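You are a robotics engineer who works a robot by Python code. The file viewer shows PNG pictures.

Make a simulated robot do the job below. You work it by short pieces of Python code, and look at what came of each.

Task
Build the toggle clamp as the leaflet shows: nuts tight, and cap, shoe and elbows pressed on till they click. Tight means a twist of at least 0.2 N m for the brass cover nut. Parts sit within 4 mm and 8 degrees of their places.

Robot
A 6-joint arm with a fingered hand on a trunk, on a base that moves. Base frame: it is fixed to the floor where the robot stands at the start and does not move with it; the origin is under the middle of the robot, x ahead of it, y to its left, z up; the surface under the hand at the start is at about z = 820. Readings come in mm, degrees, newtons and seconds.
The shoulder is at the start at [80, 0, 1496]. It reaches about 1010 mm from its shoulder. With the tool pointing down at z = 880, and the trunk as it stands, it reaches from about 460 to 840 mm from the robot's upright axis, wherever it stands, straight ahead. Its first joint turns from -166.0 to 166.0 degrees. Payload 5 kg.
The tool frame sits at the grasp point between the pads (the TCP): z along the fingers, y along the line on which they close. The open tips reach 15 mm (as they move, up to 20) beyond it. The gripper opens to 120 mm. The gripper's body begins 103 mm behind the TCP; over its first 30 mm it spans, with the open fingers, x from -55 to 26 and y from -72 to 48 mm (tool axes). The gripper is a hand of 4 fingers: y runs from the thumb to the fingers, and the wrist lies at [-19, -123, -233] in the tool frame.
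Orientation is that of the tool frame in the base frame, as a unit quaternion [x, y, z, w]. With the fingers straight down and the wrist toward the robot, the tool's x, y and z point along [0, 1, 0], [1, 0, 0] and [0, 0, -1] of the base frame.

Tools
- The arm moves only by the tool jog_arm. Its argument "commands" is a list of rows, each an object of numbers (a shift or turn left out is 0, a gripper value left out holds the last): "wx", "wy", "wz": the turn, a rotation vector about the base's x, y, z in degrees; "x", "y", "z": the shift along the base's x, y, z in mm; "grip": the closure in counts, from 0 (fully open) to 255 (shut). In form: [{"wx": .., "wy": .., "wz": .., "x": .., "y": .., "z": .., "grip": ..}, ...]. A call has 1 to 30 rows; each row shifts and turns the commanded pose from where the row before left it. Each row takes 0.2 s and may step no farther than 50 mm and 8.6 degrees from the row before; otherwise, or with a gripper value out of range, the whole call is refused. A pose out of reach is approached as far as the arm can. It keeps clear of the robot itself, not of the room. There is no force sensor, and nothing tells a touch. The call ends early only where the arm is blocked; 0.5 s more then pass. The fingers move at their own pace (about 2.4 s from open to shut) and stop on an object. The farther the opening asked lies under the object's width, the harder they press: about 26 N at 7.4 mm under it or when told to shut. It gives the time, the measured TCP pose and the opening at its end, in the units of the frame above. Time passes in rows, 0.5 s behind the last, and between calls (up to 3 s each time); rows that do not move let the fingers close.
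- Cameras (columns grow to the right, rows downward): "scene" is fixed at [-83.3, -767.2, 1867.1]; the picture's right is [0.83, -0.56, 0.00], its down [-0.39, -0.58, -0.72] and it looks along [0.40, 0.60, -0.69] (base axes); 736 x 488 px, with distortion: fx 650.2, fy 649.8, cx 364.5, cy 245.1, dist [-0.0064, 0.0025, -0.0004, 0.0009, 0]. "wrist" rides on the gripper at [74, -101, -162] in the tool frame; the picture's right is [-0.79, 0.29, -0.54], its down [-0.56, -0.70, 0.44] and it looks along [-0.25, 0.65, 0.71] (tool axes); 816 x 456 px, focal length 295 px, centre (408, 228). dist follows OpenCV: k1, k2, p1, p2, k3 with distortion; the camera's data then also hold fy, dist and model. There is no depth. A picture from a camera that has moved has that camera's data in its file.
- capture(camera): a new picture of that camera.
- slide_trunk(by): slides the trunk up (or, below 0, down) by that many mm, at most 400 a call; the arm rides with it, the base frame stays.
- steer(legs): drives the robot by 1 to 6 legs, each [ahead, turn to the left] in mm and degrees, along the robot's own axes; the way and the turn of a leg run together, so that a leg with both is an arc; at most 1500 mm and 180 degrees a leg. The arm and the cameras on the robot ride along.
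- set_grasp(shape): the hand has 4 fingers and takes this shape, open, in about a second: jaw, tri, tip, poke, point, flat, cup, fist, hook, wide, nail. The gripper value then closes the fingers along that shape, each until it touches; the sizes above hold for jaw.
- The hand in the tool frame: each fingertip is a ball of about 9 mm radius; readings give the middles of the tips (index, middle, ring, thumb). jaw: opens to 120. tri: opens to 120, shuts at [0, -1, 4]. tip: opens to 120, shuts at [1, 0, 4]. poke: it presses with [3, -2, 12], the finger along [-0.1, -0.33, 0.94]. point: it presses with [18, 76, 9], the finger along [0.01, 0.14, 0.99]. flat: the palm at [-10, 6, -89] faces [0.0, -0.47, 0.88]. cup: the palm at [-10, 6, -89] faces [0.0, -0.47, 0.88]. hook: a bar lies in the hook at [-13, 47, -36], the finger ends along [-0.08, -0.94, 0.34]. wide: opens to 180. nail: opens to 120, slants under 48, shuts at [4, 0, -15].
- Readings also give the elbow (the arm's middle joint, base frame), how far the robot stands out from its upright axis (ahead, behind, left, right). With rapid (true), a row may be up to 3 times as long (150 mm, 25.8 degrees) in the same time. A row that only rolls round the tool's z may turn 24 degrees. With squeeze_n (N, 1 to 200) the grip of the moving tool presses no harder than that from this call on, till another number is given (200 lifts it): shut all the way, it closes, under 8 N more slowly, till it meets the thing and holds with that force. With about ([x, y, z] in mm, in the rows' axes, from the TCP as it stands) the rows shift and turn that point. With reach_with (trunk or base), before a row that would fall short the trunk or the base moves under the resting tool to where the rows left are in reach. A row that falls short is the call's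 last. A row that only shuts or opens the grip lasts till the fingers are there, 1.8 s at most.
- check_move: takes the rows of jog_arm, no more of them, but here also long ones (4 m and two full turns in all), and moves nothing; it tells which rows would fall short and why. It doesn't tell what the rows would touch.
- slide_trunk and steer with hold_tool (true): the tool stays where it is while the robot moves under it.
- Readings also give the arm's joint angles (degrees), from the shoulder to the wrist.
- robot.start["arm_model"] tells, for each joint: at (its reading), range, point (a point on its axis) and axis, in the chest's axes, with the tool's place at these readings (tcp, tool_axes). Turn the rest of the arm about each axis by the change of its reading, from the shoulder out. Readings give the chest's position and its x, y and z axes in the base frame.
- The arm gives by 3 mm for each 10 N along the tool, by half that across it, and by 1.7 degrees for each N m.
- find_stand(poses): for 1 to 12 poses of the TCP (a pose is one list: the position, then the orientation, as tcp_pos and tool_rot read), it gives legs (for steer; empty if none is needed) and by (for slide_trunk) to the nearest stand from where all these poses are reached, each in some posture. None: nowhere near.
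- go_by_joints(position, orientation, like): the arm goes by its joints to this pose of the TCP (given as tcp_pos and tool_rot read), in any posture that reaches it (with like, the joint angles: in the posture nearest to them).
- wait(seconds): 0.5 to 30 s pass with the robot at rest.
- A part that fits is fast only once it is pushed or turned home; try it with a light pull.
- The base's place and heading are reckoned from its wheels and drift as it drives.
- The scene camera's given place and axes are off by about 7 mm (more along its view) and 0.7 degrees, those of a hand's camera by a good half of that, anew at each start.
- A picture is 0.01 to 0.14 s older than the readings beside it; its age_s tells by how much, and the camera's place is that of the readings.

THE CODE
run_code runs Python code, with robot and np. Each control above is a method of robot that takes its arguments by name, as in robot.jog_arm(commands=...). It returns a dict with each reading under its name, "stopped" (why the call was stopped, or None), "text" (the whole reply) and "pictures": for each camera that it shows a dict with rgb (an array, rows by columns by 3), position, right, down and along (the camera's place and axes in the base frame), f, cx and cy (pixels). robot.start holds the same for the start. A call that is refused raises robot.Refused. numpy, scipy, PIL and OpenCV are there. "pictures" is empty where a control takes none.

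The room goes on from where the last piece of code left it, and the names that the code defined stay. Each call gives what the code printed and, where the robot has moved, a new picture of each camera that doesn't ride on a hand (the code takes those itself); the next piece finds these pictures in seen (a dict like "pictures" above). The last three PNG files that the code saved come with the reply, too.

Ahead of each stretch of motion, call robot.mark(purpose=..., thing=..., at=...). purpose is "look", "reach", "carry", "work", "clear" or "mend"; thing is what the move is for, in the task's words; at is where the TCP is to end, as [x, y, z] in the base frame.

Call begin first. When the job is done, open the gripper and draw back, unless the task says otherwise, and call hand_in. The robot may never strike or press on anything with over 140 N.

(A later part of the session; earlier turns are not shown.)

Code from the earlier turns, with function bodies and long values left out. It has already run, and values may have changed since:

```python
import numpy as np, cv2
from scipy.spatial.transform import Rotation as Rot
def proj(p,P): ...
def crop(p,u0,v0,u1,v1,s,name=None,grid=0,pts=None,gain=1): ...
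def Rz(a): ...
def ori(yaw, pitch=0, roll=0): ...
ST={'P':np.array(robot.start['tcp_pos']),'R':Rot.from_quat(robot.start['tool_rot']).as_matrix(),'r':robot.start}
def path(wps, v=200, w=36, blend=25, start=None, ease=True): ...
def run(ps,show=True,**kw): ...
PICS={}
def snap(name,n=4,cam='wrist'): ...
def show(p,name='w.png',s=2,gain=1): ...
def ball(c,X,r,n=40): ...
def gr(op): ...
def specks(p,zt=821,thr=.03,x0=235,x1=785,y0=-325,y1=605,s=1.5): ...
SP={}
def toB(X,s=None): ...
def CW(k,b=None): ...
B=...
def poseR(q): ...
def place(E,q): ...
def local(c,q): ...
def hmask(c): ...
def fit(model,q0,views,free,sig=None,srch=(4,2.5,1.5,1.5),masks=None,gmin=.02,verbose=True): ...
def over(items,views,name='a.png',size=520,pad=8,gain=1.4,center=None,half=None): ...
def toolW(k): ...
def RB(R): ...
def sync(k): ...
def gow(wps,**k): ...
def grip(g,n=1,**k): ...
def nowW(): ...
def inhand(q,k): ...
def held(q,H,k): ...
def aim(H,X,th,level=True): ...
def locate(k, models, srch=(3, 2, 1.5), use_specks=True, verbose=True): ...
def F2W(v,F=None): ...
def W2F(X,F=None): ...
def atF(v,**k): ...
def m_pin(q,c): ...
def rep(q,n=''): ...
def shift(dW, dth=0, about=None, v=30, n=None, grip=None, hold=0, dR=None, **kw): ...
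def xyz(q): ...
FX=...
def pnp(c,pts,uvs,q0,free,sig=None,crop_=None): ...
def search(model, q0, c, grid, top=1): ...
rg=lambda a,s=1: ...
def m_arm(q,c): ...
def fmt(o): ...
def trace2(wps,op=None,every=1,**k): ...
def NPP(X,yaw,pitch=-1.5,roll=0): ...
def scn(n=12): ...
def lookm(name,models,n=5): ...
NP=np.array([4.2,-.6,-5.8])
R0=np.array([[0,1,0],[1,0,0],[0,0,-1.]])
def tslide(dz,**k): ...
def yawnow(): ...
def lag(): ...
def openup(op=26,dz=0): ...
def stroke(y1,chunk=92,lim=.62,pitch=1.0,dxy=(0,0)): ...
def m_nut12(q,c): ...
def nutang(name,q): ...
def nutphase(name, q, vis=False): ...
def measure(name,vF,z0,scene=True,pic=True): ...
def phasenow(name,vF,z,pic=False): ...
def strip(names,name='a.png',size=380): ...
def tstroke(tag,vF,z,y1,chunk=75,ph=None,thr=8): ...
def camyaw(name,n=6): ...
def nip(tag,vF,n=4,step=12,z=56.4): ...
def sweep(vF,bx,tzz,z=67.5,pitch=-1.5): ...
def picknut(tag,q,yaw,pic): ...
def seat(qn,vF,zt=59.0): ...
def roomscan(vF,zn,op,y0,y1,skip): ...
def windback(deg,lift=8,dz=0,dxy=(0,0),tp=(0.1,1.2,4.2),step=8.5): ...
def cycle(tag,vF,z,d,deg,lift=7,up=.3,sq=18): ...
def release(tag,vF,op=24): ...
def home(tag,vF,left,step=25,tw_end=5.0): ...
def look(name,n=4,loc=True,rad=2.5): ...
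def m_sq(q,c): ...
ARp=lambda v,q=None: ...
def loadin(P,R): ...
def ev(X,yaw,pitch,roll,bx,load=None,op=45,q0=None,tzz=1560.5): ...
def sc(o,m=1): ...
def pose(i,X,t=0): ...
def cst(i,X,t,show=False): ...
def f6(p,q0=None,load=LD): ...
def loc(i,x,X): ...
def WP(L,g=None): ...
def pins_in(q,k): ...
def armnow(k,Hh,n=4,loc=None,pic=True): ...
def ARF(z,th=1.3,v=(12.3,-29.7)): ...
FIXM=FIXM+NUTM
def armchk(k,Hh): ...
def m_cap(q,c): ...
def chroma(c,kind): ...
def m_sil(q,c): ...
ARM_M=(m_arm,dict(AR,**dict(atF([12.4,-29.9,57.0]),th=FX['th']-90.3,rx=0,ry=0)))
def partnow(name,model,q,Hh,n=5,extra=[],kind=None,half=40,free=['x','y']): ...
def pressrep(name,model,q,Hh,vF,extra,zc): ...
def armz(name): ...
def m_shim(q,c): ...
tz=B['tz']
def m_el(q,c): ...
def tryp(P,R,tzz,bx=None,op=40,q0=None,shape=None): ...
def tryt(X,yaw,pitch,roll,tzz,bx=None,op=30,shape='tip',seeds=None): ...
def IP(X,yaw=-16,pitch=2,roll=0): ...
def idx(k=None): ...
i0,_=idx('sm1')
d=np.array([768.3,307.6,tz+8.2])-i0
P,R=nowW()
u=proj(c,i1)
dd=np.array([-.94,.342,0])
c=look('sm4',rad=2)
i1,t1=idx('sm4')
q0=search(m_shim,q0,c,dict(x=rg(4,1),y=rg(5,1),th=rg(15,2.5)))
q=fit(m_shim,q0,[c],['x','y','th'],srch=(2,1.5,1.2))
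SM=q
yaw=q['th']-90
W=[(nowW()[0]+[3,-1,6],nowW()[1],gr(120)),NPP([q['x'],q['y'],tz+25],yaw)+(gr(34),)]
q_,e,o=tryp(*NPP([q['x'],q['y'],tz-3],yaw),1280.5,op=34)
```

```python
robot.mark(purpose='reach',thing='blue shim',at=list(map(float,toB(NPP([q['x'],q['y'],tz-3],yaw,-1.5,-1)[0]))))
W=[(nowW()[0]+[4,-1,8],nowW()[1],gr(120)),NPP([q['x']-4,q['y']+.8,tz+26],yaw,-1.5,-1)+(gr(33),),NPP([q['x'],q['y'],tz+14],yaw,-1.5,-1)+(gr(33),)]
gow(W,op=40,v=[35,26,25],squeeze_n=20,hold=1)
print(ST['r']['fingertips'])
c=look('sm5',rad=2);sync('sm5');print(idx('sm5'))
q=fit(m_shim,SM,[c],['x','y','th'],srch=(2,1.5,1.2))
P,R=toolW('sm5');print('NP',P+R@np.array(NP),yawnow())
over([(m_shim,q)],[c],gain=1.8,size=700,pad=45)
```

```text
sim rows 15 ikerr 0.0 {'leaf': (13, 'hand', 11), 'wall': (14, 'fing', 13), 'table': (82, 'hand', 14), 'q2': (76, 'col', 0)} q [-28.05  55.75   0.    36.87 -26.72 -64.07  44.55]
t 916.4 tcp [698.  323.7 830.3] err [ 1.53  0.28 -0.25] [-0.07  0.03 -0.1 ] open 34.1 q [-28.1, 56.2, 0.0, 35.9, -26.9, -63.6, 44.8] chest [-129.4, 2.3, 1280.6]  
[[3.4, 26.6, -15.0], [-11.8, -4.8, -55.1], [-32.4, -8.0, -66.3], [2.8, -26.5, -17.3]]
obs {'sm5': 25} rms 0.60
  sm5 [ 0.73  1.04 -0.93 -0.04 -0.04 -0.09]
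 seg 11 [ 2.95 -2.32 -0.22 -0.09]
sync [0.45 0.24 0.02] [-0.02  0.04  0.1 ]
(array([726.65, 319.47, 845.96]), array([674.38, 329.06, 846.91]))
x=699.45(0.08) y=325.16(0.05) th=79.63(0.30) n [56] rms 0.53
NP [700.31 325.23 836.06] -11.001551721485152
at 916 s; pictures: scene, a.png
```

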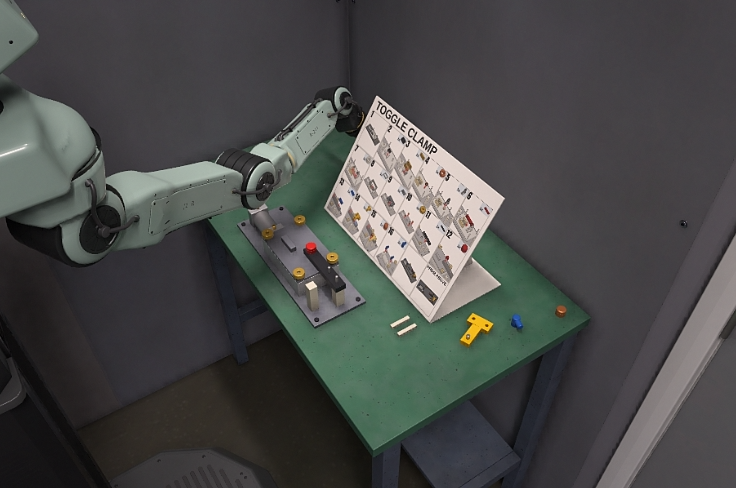

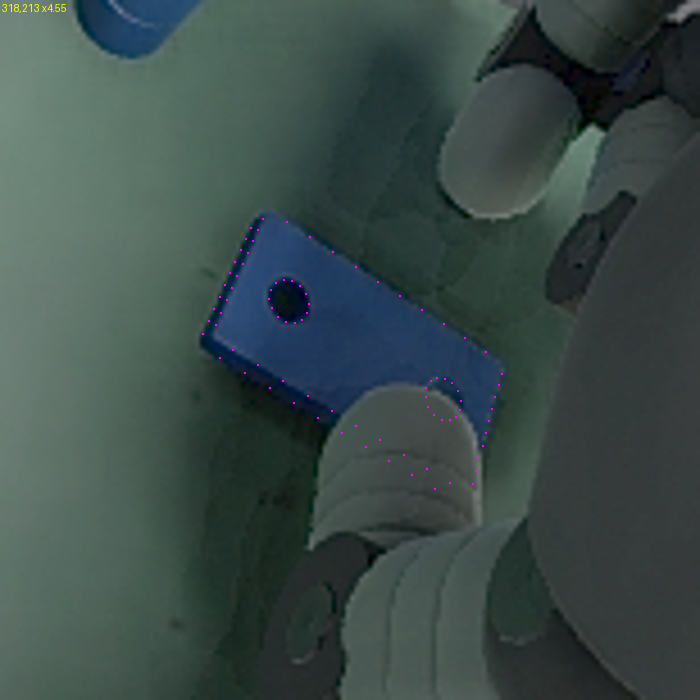

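```python
X=np.array([699.8,325.1,tz-3]);yaw=-10.9
gow([NPP(X+[0,0,4],yaw,-1.9,-1),NPP(X,yaw,-1.9,-1)],op=34,v=[35,15],hold=1)
c=look('sm6',rad=2);print(idx('sm6'));P,R=toolW('sm6');print('NP',P+R@np.array(NP)-X)
q=fit(m_shim,SM,[c],['x','y','th'],srch=(2,1.5,1.2))
over([(m_shim,q)],[c],gain=1.8,size=700,pad=30)
```

```text
sim rows 6 ikerr 0.0 {'leaf': (14, 'hand', 0), 'wall': (15, 'fing', 0), 'table': (65, 'hand', 4), 'q2': (81, 'col', 5)} q [-28.11  55.81   0.    33.73 -27.71 -61.    46.15]
t 917.6 tcp [697.4 324.9 814.2] err [0.94 1.38 0.65] [-0.3  -0.12 -0.05] open 34.1 q [-28.3, 56.4, 0.0, 32.7, -28.1, -60.8, 46.7] chest [-129.8, 2.1, 1280.6]  
obs {'sm6': 24} rms 0.60
  sm6 [-0.98  0.14  0.22 -0.04 -0.05 -0.06]
 seg 11 [ 2.95 -2.32 -0.22 -0.09]
(array([725.36, 319.49, 830.33]), array([673.1 , 329.16, 830.89]))
NP [-0.7   0.15  1.18]
x=699.44(0.09) y=324.89(0.05) th=79.80(0.35) n [52] rms 0.56
at 918 s; pictures: scene, a.png
```

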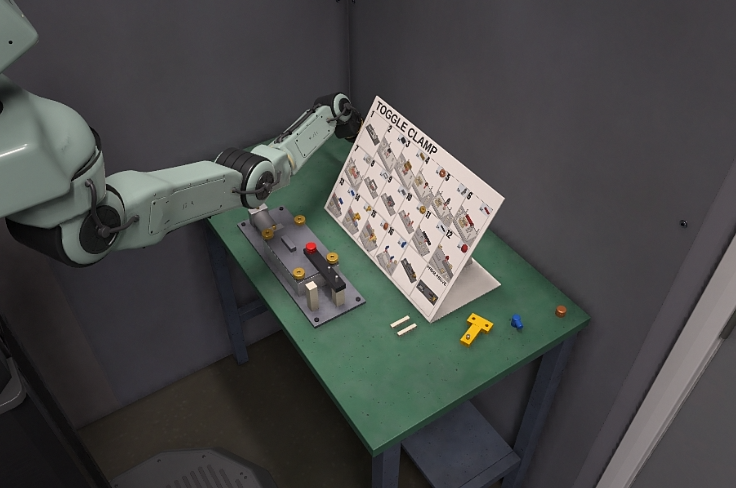

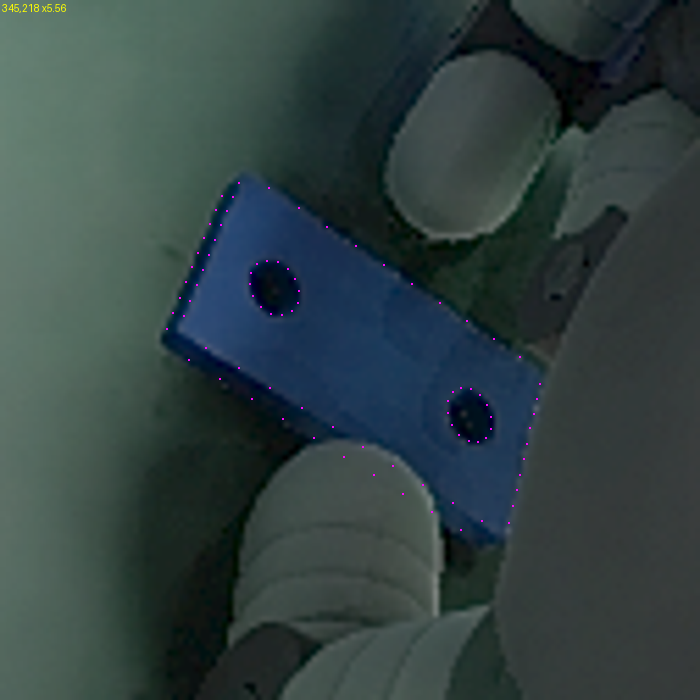

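```python
grip(255,squeeze_n=5)
c=look('sm7',rad=2);q=fit(m_shim,q,[c],['x','y','th'],srch=(3,2,1.5,1.2));print(idx('sm7'))
over([(m_shim,q)],[c],gain=1.8,size=700,pad=30)
```

```text
t 918.5 tcp [697.9 324.7 814.3] err [1.44 1.18 0.75] [-0.13 -0.14 -0.14] open 20.5 q [-28.3, 56.3, 0.0, 32.8, -28.2, -60.8, 46.7] chest [-129.6, 2.1, 1280.6]  
tips [5.4, 18.4, -14.8] [3.4, -20.2, -16.6]
obs {'sm7': 26} rms 0.60
  sm7 [-0.97  0.26  0.21 -0.05 -0.05 -0.07]
 seg 11 [ 2.95 -2.32 -0.22 -0.09]
x=699.98(0.10) y=324.76(0.05) th=79.94(0.37) n [48] rms 0.57
(array([718.04, 322.71, 829.9 ]), array([679.74, 328.23, 830.42]))
at 919 s; pictures: scene, a.png
```

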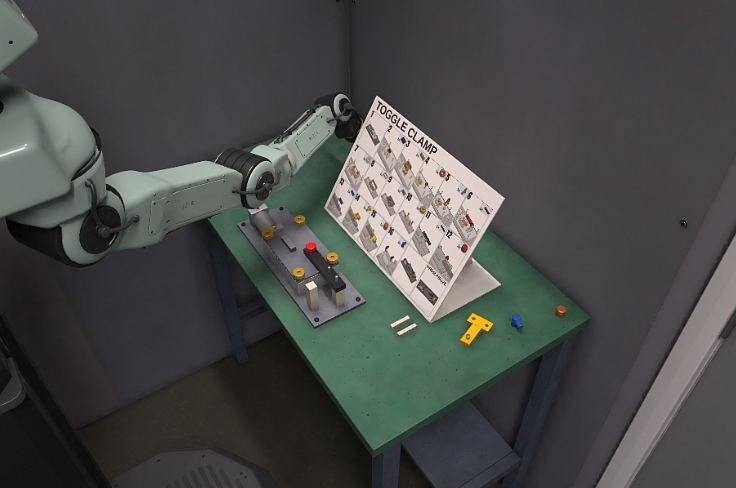

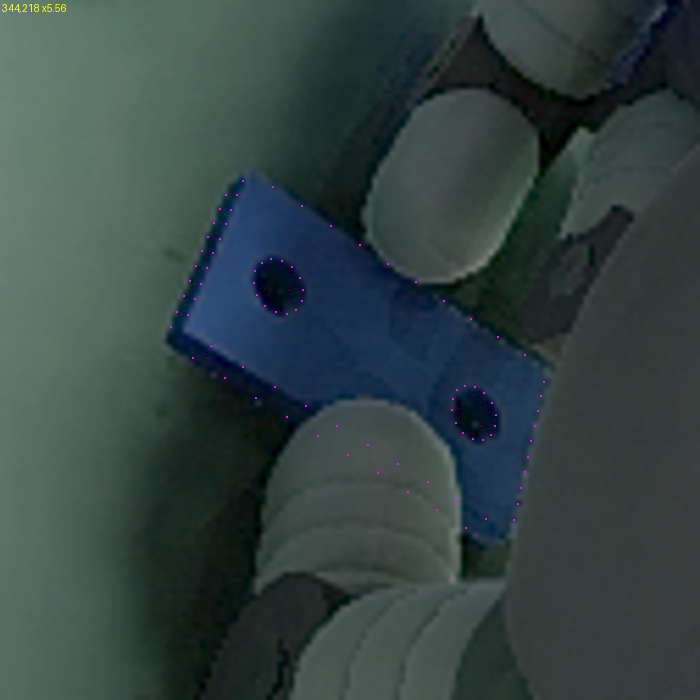

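```python
SM=q;H=inhand(q,'sm7');print(H[0])
robot.mark(purpose='carry',thing='blue shim',at=list(map(float,toB(F2W([12.2,-124,70])))))
P,R=nowW()
run([(toB(P+[0,0,z]),RB(R),None) for z in (3,8,16,24,30)])
c=look('sm8',rad=2);q0=held(SM,H,'sm8');print(ST['r']['fingertips'])
q=fit(m_shim,q0,[c],['x','y','th','rx','ry'],srch=(3,2,1.5,1.2),sig=dict(x=2,y=2,th=4,rx=5,ry=8));print(inhand(q,'sm8')[0])
over([(m_shim,q)],[c],gain=1.8,size=700,pad=30)
```

```text
[ 4.09  0.02 -7.53]
t 919.9 tcp [698.2 323.8 844.8] err [1.74 0.28 1.25] [-0.3  -0.12 -0.14] open 16.9 q [-28.3, 55.6, 0.0, 39.3, -26.8, -65.9, 43.7] chest [-129.3, 2.3, 1280.6]  
obs {'sm8': 33} rms 0.61
  sm8 [ 0.56  0.86  0.3   0.03 -0.02 -0.05]
 seg 11 [ 2.95 -2.32 -0.23 -0.09]
[[4.0, 17.1, -14.4], [-11.6, -3.8, -67.0], [-33.1, -5.6, -76.8], [2.8, -20.9, -15.1]]
x=699.38(0.15) y=325.48(0.22) th=76.07(0.67) rx=-1.43(1.52) ry=3.59(1.48) n [33] rms 1.01
[ 4.05 -1.15 -7.57]
at 920 s; pictures: scene, a.png
```

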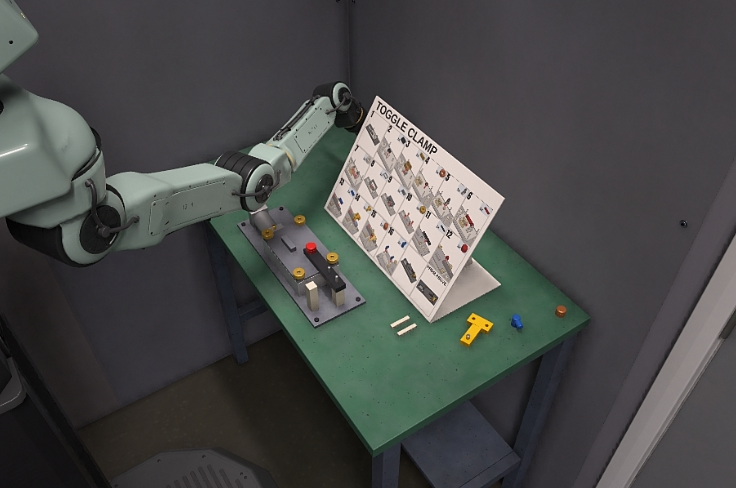

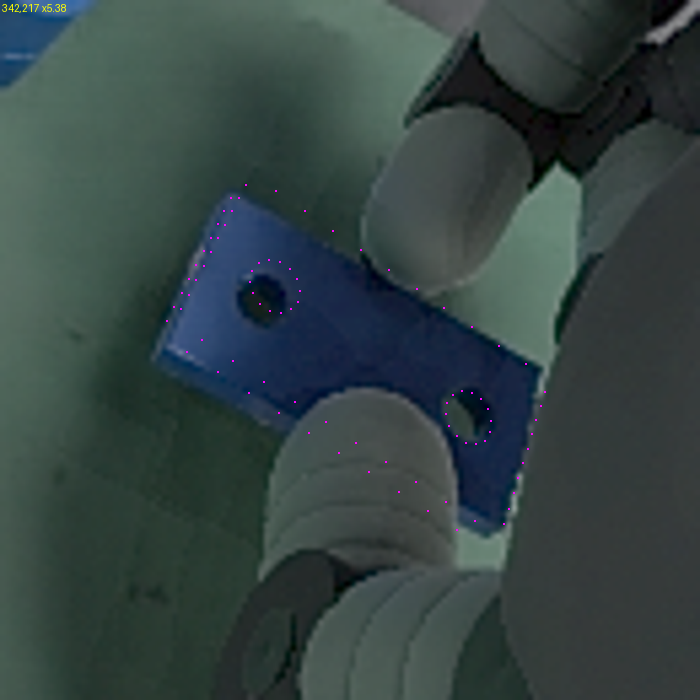

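```python
SP_=[(24,-11.9,4),(24,11.9,4),(-24,-11.9,4),(15,0,4),(-15,0,4)]
q1=pnp(c,SP_,[(231,193),(163,343),(544,369),(261,299),(467,415)],q0,['x','y','z','th','rx','ry'],sig=dict(z=1.5,rx=6,ry=10),crop_=(342,217,5.38))
q=fit(m_shim,q1,[c],['x','y','z','th','rx','ry'],srch=(1.5,1.2,1.2),sig=dict(x=2,y=2,z=1,th=4,rx=5,ry=8),gmin=.012);print(inhand(q,'sm8')[0],q0)
over([(m_shim,q)],[c],gain=1.8,size=800,pad=20)
```

```text
pnp {'x': 698.3, 'y': 326.0, 'z': 850.6, 'th': 79.4, 'rx': 0.8, 'ry': 6.6} 0.7
x=698.44(0.54) y=326.03(0.38) z=850.47(0.83) th=81.07(0.52) rx=-1.24(0.86) ry=4.60(0.93) n [49] rms 0.77
[ 4.41 -2.19 -7.13] {'th': np.float64(80.0632436695495), 'rx': np.float64(0.045766341445837855), 'ry': np.float64(-0.02430890590201267), 'x': np.float64(700.5392612376153), 'y': np.float64(325.29602671621075), 'z': np.float64(850.9566453442108), 'L': 47.9, 'W': 23.7, 'T': 4.0, 'd': 29.889219945810673, 'r': 3.4035071119759817}
at 920 s; pictures: a.png
```

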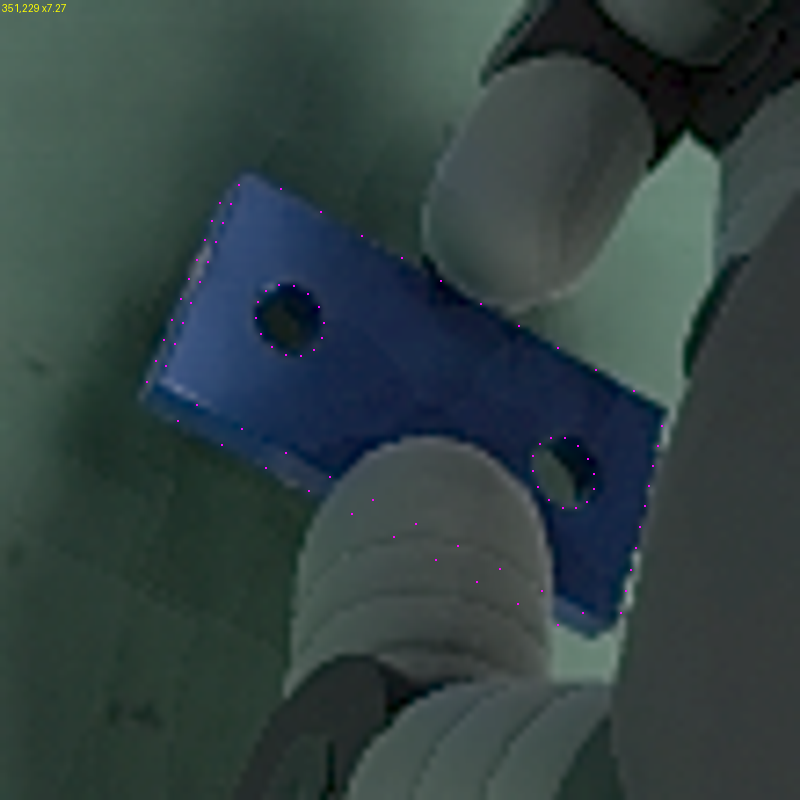

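```python
SM=q;H=inhand(q,'sm8');sync('sm8');P,R=nowW()
gow([(P+[-40,20,8],R),(np.array([500,345,858.]),ori(-8,-1.9,-1))],op=20,v=[110,160])
tslide(120)
print(ST['P'],ST['Pm'])
Pt,Rt=aim(H,F2W([12.15,-120,98]),FX['th']+90)
print(Rot.from_matrix(R0.T@Rz(0)@Rt).as_euler('ZXY',degrees=True))
W=[(np.array([420,215,965.]),ori(-4,-1.9,-1)),(Pt+[8,35,18],Rt),(Pt,Rt)]
ps=trace2(W,op=20,v=[170,170,70],every=2)
```

```text
sync [0.19 0.36 0.19] [-0.17  0.02 -0.1 ]
sim rows 9 ikerr 0.0 {'leaf': (16, 'hand', 0), 'wall': (25, 'fing', 0), 'table': (94, 'fore', 8), 'q2': (54, 'col', 8)} q [-39.85  28.95   0.    92.44 -28.43 -93.15  38.71]
t 922.1 tcp [497.7 347.  857.1] err [ 1.04 -0.48 -1.13] [ 0.36 -0.55  0.23] open 16.9 q [-39.9, 28.6, 0.0, 92.6, -28.4, -92.4, 38.9] chest [-129.4, 2.3, 1280.6]  
t 924.1 tcp [497.1 346.9 976.3] err [ 0.44 -0.58 -1.03] [ 0.21 -0.38  0.14] open 16.9 q [-39.8, 28.7, 0.0, 92.5, -28.4, -92.5, 38.9] chest [-128.0, 2.3, 1399.7]  
[496.66 347.48 977.33] [497.1 346.9 976.3]
[ 2.79 -0.51  3.38]
0 [495. 336. 976.] [-40.  27.   0.  95. -28. -94.  38.] e0 leaf 70(fing) wall 161(cam) 
2 [464. 286. 972.] [-37.  20.   0. 106. -26. -96.  33.] e0 leaf 64(fing) wall 214(cam) 
4 [430. 231. 966.] [-33.  12.   0. 117. -23. -97.  28.] e0 leaf 87(fing) wall 272(cam) 
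6 [409. 171. 956.] [-26.   5.   0. 125. -18. -95.  23.] e0 leaf 100(fing) wall 308(fing) 
8 [394. 112. 944.] [-16.  -1.   0. 129. -11. -92.  16.] e0 leaf 106(fing) wall 322(fing) 
10 [379.  54. 932.] [ -5.  -5.   0. 132.  -2. -89.   8.] e0 leaf 111(fing) wall 336(fing) 
12 [372.  25. 920.] [  1.  -7.   0. 131.   1. -87.   4.] e0 leaf 111(fing) wall 343(fing) 
14 [369.  12. 913.] [  3.  -8.   0. 131.   3. -85.   1.] e0 leaf 110(fing) wall 345(fing)
at 924 s; pictures: scene
```

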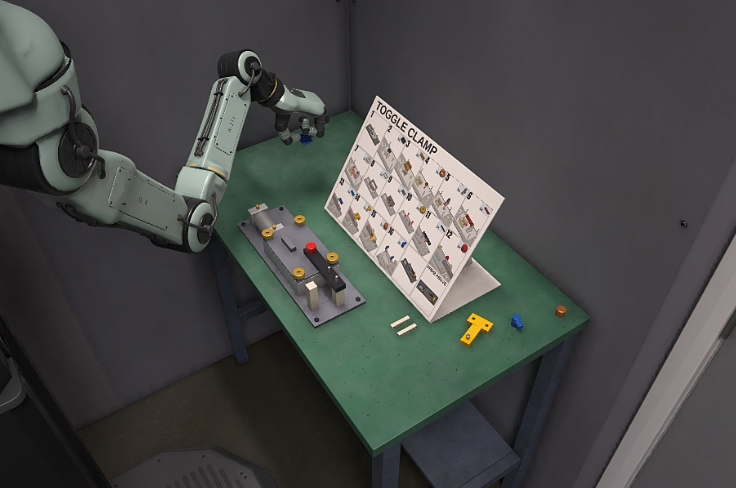

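```python
gow(W,op=20,v=[170,170,70],hold=1)
PINS=[(m_pin,atF([12.2,-105,71.2],r=2.85,h=15.1,ch=1.5,cr=1)),(m_pin,atF([12.1,-135,71.2],r=2.85,h=15.1,ch=1.5,cr=1))]
print(ARM_M if not isinstance(ARM_M,tuple) else ARM_M[1], len(FIXM))
c=look('sm9',rad=3,n=5);show(c,'w.png',2,gain=1.2)
```

```text
sim rows 16 ikerr 0.0 {'leaf': (63, 'fing', 1), 'wall': (161, 'cam', 0), 'table': (162, 'hand', 15), 'q2': (17, 'col', 13)} q [  3.27  -7.92   0.   130.81   2.96 -85.36   1.46]
t 927.4 tcp [367.9  13.3 911.7] err [ 1.36 -0.61 -1.27] [ 0.11 -0.14 -0.16] open 17.0 q [3.2, -7.8, 0.0, 130.4, 2.9, -85.0, 1.7] chest [-128.4, 1.8, 1399.7]  
{'th': -90.9789108905125, 'rx': 0, 'ry': 0, 'x': np.float64(368.61569565915266), 'y': np.float64(105.82005540441692), 'z': np.float64(879.104395483308), 'b': 13.952374220786549, 'L': 119.46431553951498, 'W': 23.57435180663649, 'T': 13.826414288401617, 's': 8.244397195770704, 'p1': 75.02205993243734, 'pd': 30.057039020305734, 'pr': 2.8481714874751716, 'ph': 28.87452995619829} 6
obs {'sm9': 65} rms 0.61
  sm9 [-0.25 -0.33  0.23  0.01  0.   -0.02]
 seg 11 [ 2.95 -2.32 -0.23 -0.09]
at 927 s; pictures: scene, w.png
```

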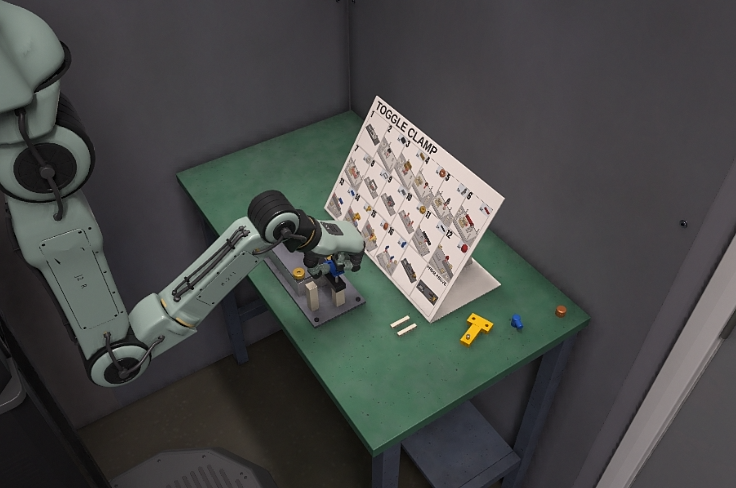

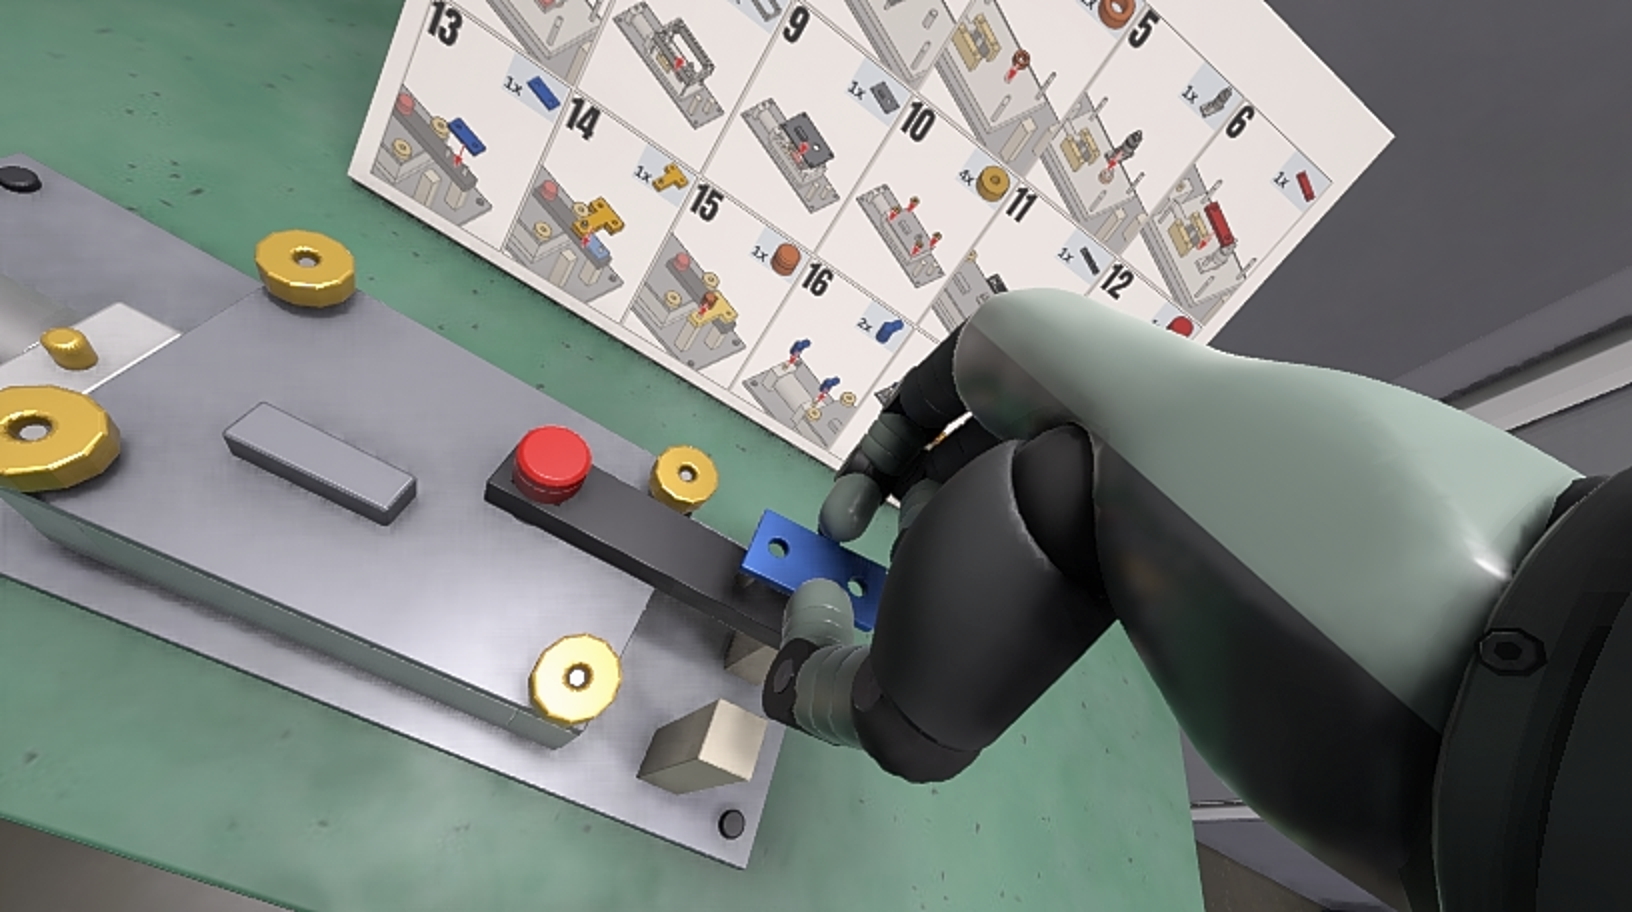

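```python
def maskpart(name,model,q,grow=5):
    c=CW(name);uv=proj(c,place(model(q,local(c,q)),q)[:,:3]);m=np.zeros((456,816),np.uint8);cv2.fillConvexPoly(m,cv2.convexHull(uv.astype(np.int32)),255);m=cv2.dilate(m,np.ones((grow,grow)));PICS[name]['extra']=m;return m
q0=held(SM,H,'sm9');m=maskpart('sm9',m_shim,q0,7)
c=locate('sm9',FIXM);q0=held(SM,H,'sm9');rep(q0,'held')
q=fit(m_shim,q0,[c],['x','y','z','th','rx','ry'],srch=(2.5,1.5,1.2),sig=dict(x=2,y=2,z=.7,th=4,rx=4,ry=6));rep(q,'seen');print(inhand(q,'sm9')[0])
A1=fit(m_arm,ARM_M,[c],['x','y','th'],srch=(2,1.5,1.2),masks=[hmask(c)|m],sig=dict(x=.5,y=.3,th=2));rep(A1,'arm');rep(ARM_M,'old')
for A in (A1,ARM_M):print([W2F(xyz(A)+poseR(A)@[A['p1']+k*A['pd'],0,A['ph']]) for k in (0,1)])
over([(m_shim,q),(m_arm,A1)],[c],gain=1.6,size=1000,center=F2W([12,-85,80]),half=115)
```

```text
locate sm9 [-0.19 -1.16  0.22 -0.12 -0.02 -0.04] n 633 65 rms 0.65
held F [  12.74 -119.79   98.09] th 89.9 rx 0.0 ry -0.1
x=367.66(0.42) y=15.48(0.19) z=920.06(0.64) th=89.21(0.52) rx=0.99(0.73) ry=4.79(0.93) n [46] rms 0.71
seen F [  12.52 -120.25   97.95] th 89.9 rx 1.0 ry 4.8
[ 3.94 -2.4  -7.02]
Traceback (most recent call last):
  File "code358", line 7, in <module>
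    A1=fit(m_arm,ARM_M,[c],['x','y','th'],srch=(2,1.5,1.2),masks=[hmask(c)|m],sig=dict(x=.5,y=.3,th=2));rep(A1,'arm');rep(ARM_M,'old')
TypeError: dict() argument after ** must be a mapping, not tuple
at 927 s; pictures: none, as the robot has not moved
```

```python
A0=ARM_M[1];mA=ARM_M[0]
A1=fit(mA,A0,[c],['x','y','th'],srch=(2,1.5,1.2),masks=[hmask(c)|m],sig=dict(x=.5,y=.3,th=2));rep(A1,'arm');rep(A0,'old')
for A in (A1,A0):print([W2F(xyz(A)+poseR(A)@[A['p1']+k*A['pd'],0,A['ph']]) for k in (0,1)])
over([(m_shim,q),(mA,A1)],[c],gain=1.6,size=1000,center=F2W([12,-85,80]),half=115)
S=scn(12);over([(m_shim,q),(mA,A1)],[S],'b.png',gain=1.6,size=700,center=F2W([12,-120,85]),half=25)
```

```text
x=368.69(0.07) y=105.80(0.04) th=-90.94(0.09) n [74] rms 0.53
arm F [ 12.48 -29.92  57.  ] th -90.3 rx 0.0 ry 0.0
old F [ 12.4 -29.9  57. ] th -90.3 rx 0.0 ry 0.0
[array([  12.14, -104.94,   85.87]), array([  12.  , -135.  ,   85.87])]
[array([  12.01, -104.92,   85.87]), array([  11.85, -134.98,   85.87])]
at 927 s; pictures: a.png, b.png
```

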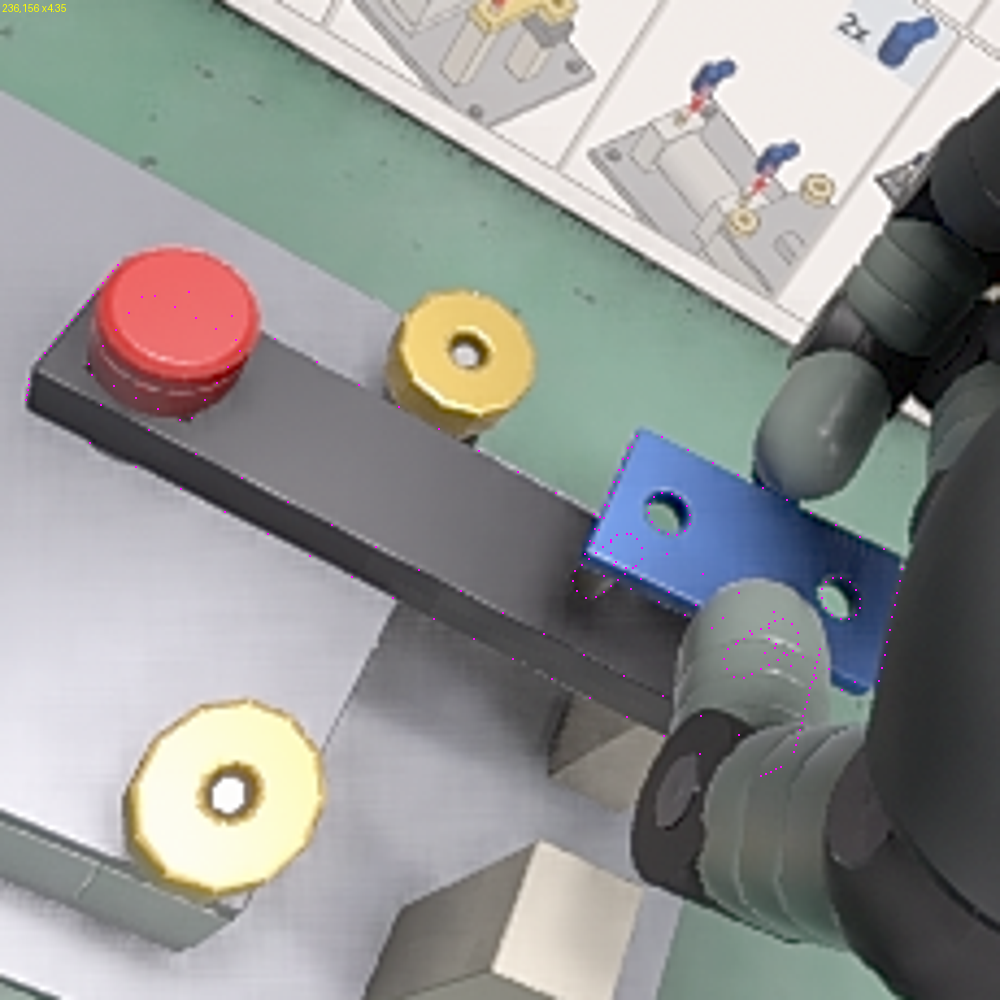

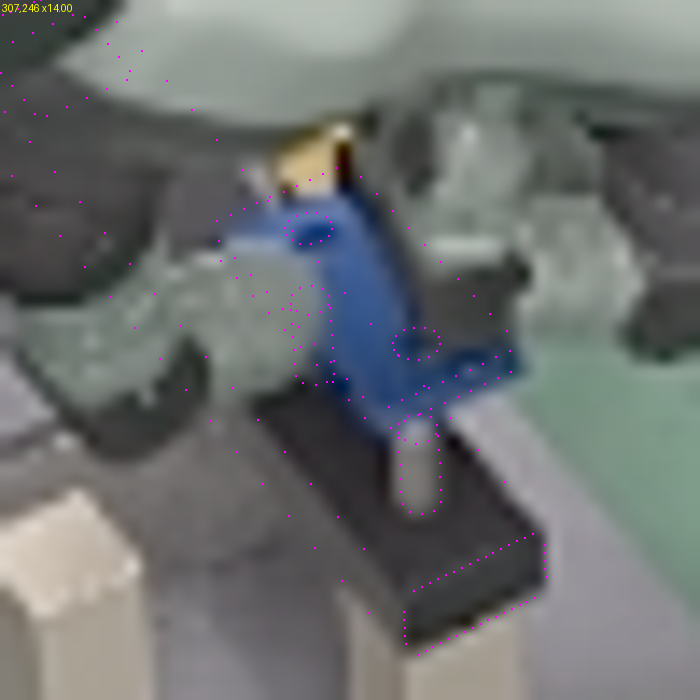

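```python
SM=q;H=inhand(q,'sm9');sync('sm9')
ARM_M=(mA,A1)
def shimnow(name,free=['x','y','z','th','rx','ry'],n=5,sz=.5):
    global SM,H
    p=snap(name,n);p['seg']=ST['seg'];SP[name]=specks(CW(name),B['tz'],thr=.02)
    maskpart(name,m_shim,held(SM,H,name),7);c=locate(name,FIXM+[ARM_M]);SP.pop(name)
    q0=held(SM,H,name);rep(q0,'held')
    q=fit(m_shim,q0,[c],free,srch=(2.5,1.5,1.2),sig=dict(x=2,y=2,z=sz,th=4,rx=4,ry=6));rep(q,'seen');print('inhand',inhand(q,name)[0])
    print('holes',[W2F(xyz(q)+poseR(q)@[s*15,0,0]) for s in (1,-1)])
    over([(m_shim,q)]+PINS,[c,scn(10)],gain=1.6,size=650,center=xyz(q),half=36)
    return q
shift(F2W([12.07,-120,89.3])-xyz(q),dth=FX['th']+89.75-q['th'],about=xyz(q),v=25,hold=1)
q=shimnow('sm10')
```

```text
sync [0.58 0.21 0.08] [ 0.1   0.01 -0.14]
t 928.1 tcp [367.2  13.1 903.9] err [ 0.53 -1.27 -0.51] [ 0.01 -0.15  0.13] open 17.0 q [3.1, -8.3, 0.0, 129.5, 2.8, -83.5, 1.7] chest [-128.4, 2.0, 1399.7]  
locate sm10 [-0.56 -0.26 -0.39 -0.18 -0.   -0.04] n 692 57 rms 0.63
held F [  12.71 -120.27   89.94] th 89.8 rx 1.0 ry 4.9
x=368.07(0.32) y=15.69(0.17) z=912.04(0.47) th=88.74(0.47) rx=0.44(0.70) ry=2.04(0.87) n [45] rms 0.68
seen F [  12.92 -120.03   89.93] th 89.4 rx 0.4 ry 2.0
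inhand [ 4.18 -2.2  -7.  ]
holes [array([  13.07, -105.04,   89.4 ]), array([  12.77, -135.02,   90.47])]
at 928 s; pictures: scene, a.png
```

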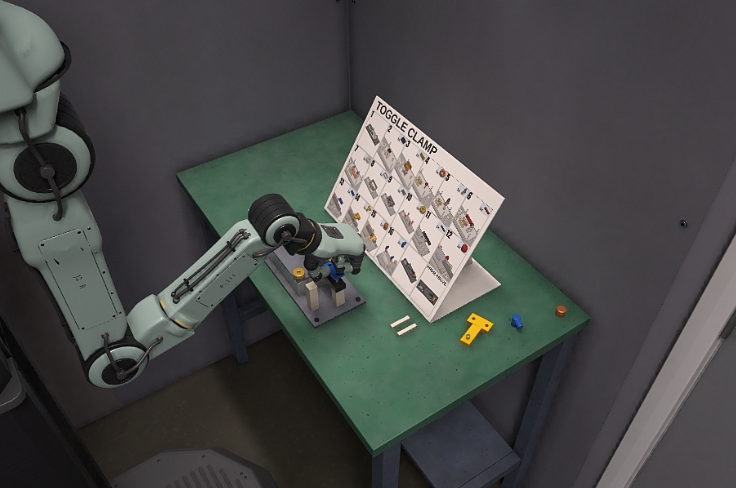

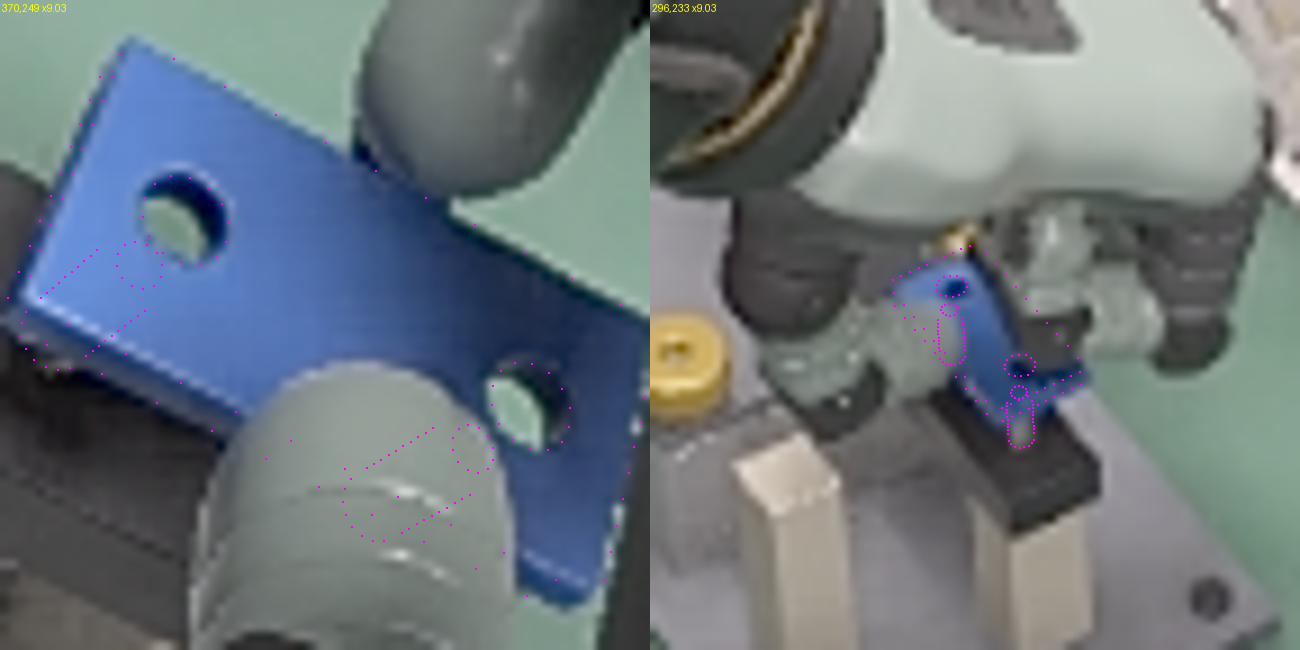

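```python
SM=q;H=inhand(q,'sm10')
shift([-.85,0,-2.3],dth=.25,about=xyz(q),v=15,hold=1)
q=shimnow('sm11')
```

```text
t 928.6 tcp [366.6  14.6 901.1] err [ 0.77  0.23 -1.01] [-0.07 -0.23 -0.13] open 16.8 q [2.9, -8.7, 0.0, 129.3, 2.7, -82.9, 1.8] chest [-129.7, 0.8, 1400.1]  
locate sm11 [ 1.21 -0.55  0.03 -0.22 -0.08 -0.09] n 678 59 rms 0.62
held F [  11.92 -119.5    87.33] th 89.4 rx 0.4 ry 2.0
x=367.17(0.33) y=16.30(0.19) z=909.41(0.47) th=89.00(0.47) rx=0.15(0.68) ry=-0.59(0.88) n [43] rms 0.52
seen F [  12.02 -119.43   87.3 ] th 89.7 rx 0.2 ry -0.6
inhand [ 4.26 -2.1  -6.96]
holes [array([  12.1 , -104.43,   87.46]), array([  11.93, -134.43,   87.15])]
at 929 s; pictures: scene, a.png
```

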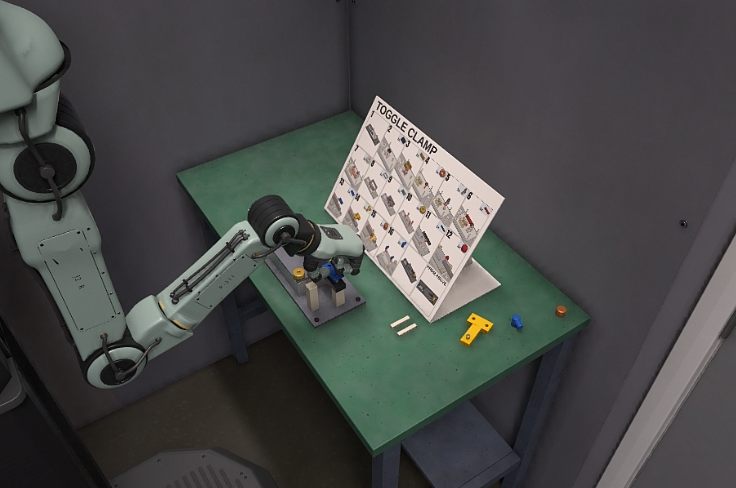

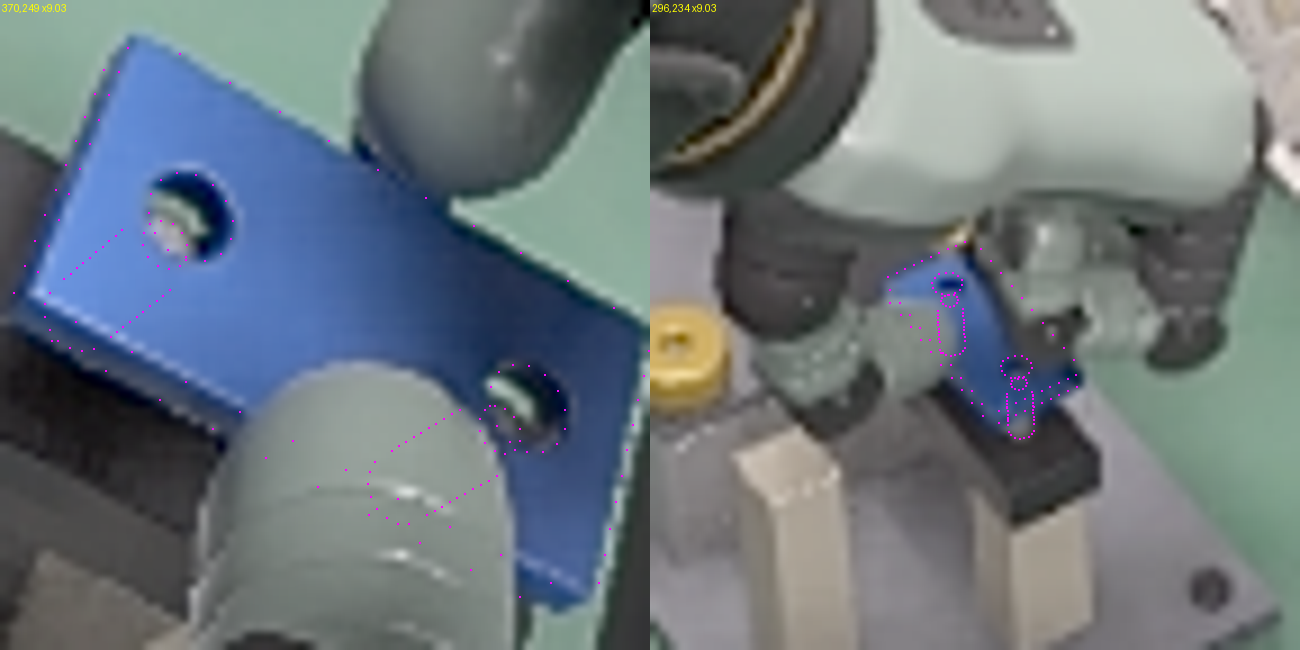

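```python
SM=q;H=inhand(q,'sm11')
P,R=ST['P'],ST['R']
run([(P+[0.05,-.5,-.6],R,None),(P+[0.05,-.5,-2.5],R,None),(P+[0.05,-.5,-4.5],R,None)])
q=shimnow('sm12',sz=.8)
```

```text
t 929.6 tcp [367.2  13.4 896.8] err [ 1.32 -0.47 -0.81] [-0.07 -0.23 -0.13] open 16.8 q [3.1, -8.9, 0.0, 128.7, 2.8, -82.1, 1.6] chest [-129.5, 0.8, 1400.1]  
locate sm12 [-0.6  -1.24 -0.49  0.01 -0.05 -0.04] n 655 55 rms 0.64
held F [  12.02 -120.03   82.64] th 89.7 rx 0.1 ry -0.6
x=366.93(0.47) y=15.78(0.23) z=905.04(0.70) th=88.96(0.46) rx=-0.02(0.76) ry=0.00(0.92) n [45] rms 0.65
seen F [  11.78 -119.96   82.93] th 89.6 rx -0.0 ry 0.0
inhand [ 4.34 -2.35 -7.25]
holes [array([  11.87, -104.96,   82.93]), array([  11.68, -134.96,   82.94])]
at 930 s; pictures: scene, a.png
```

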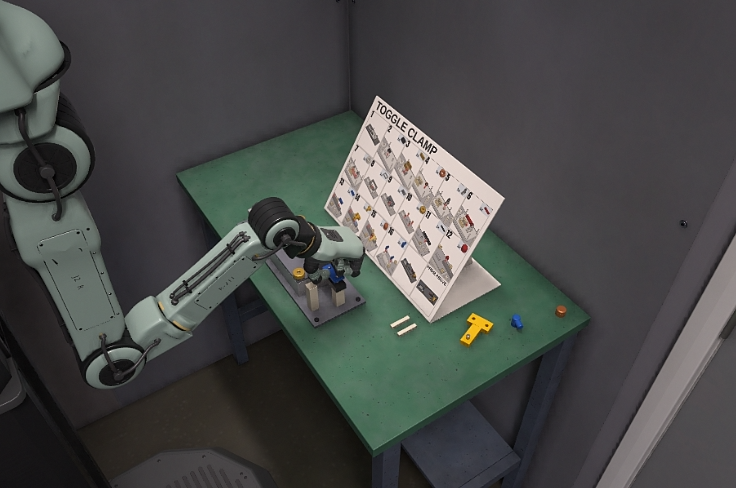

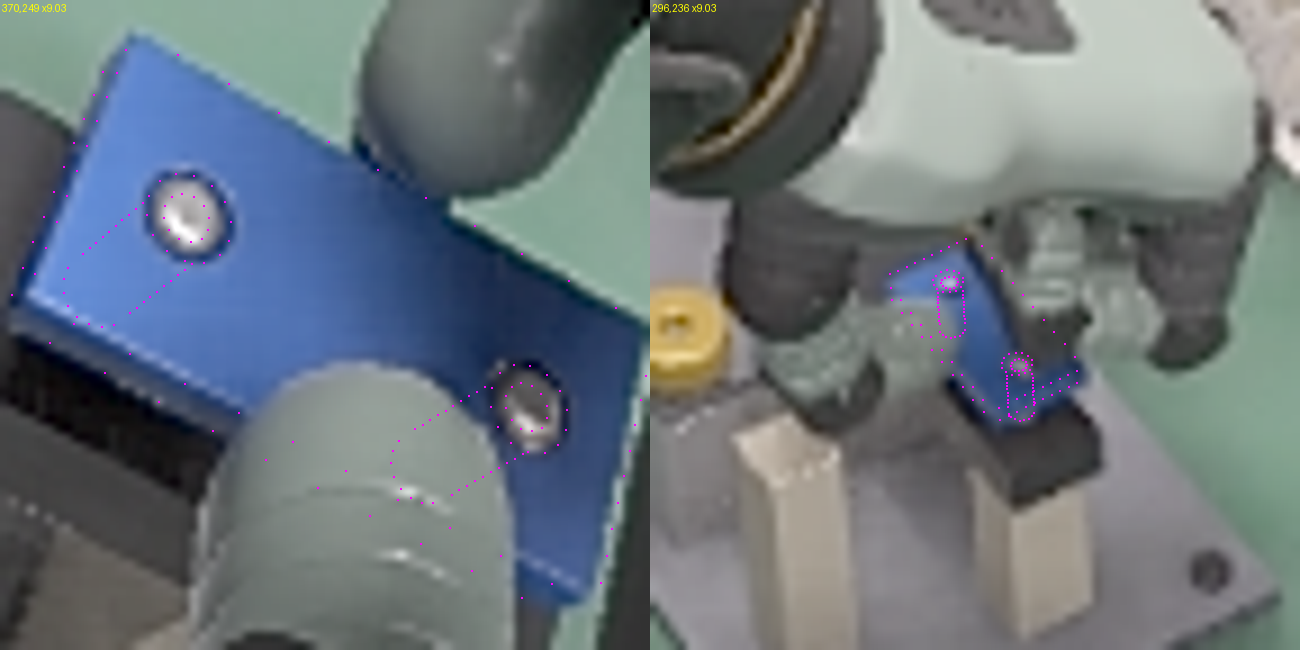

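```python
SM=q;H=inhand(q,'sm12')
shift([.15,0,-6.5],v=14)
robot.mark(purpose='clear',thing='blue shim',at=list(map(float,ST['P']+[0,0,30])))
grip(gr(32))
c=lookm('sm13',FIXM)
q0=atF([12.05,-120,71.2],**{k:SM[k] for k in 'LWTdr'});q0['th']=FX['th']+89.75
q=fit(m_shim,q0,[c],['x','y','z','th','rx','ry'],srch=(2.5,1.5,1.2),sig=dict(x=.4,y=.4,z=4,th=1,rx=4,ry=4));rep(q)
over([(m_shim,q)]+PINS,[c,scn(10)],gain=1.6,size=650,center=xyz(q),half=40)
```

```text
t 930.7 tcp [366.8  13.4 892. ] err [ 0.77 -0.47  0.89] [ 0.01 -0.15 -0.12] open 16.8 q [3.1, -9.3, 0.0, 127.9, 2.8, -80.9, 1.6] chest [-129.4, 0.7, 1400.1]  
t 932.1 tcp [366.9  13.4 892. ] err [ 0.87 -0.47  0.89] [ 0.01 -0.15 -0.12] open 32.1 q [3.1, -9.3, 0.0, 127.9, 2.8, -80.9, 1.6] chest [-129.4, 0.7, 1400.1]  
tips [3.1, 25.5, -13.6] [2.5, -26.3, -15.7]
locate sm13 [-0.07  0.17 -0.81 -0.04  0.08 -0.04] n 566 52 rms 0.64
x=367.18(0.35) y=15.62(0.18) z=894.56(0.57) th=89.35(0.43) rx=0.19(0.65) ry=-0.71(0.84) n [49] rms 0.54
 F [  12.04 -120.11   72.46] th 90.0 rx 0.2 ry -0.7
at 932 s; pictures: scene, a.png
```

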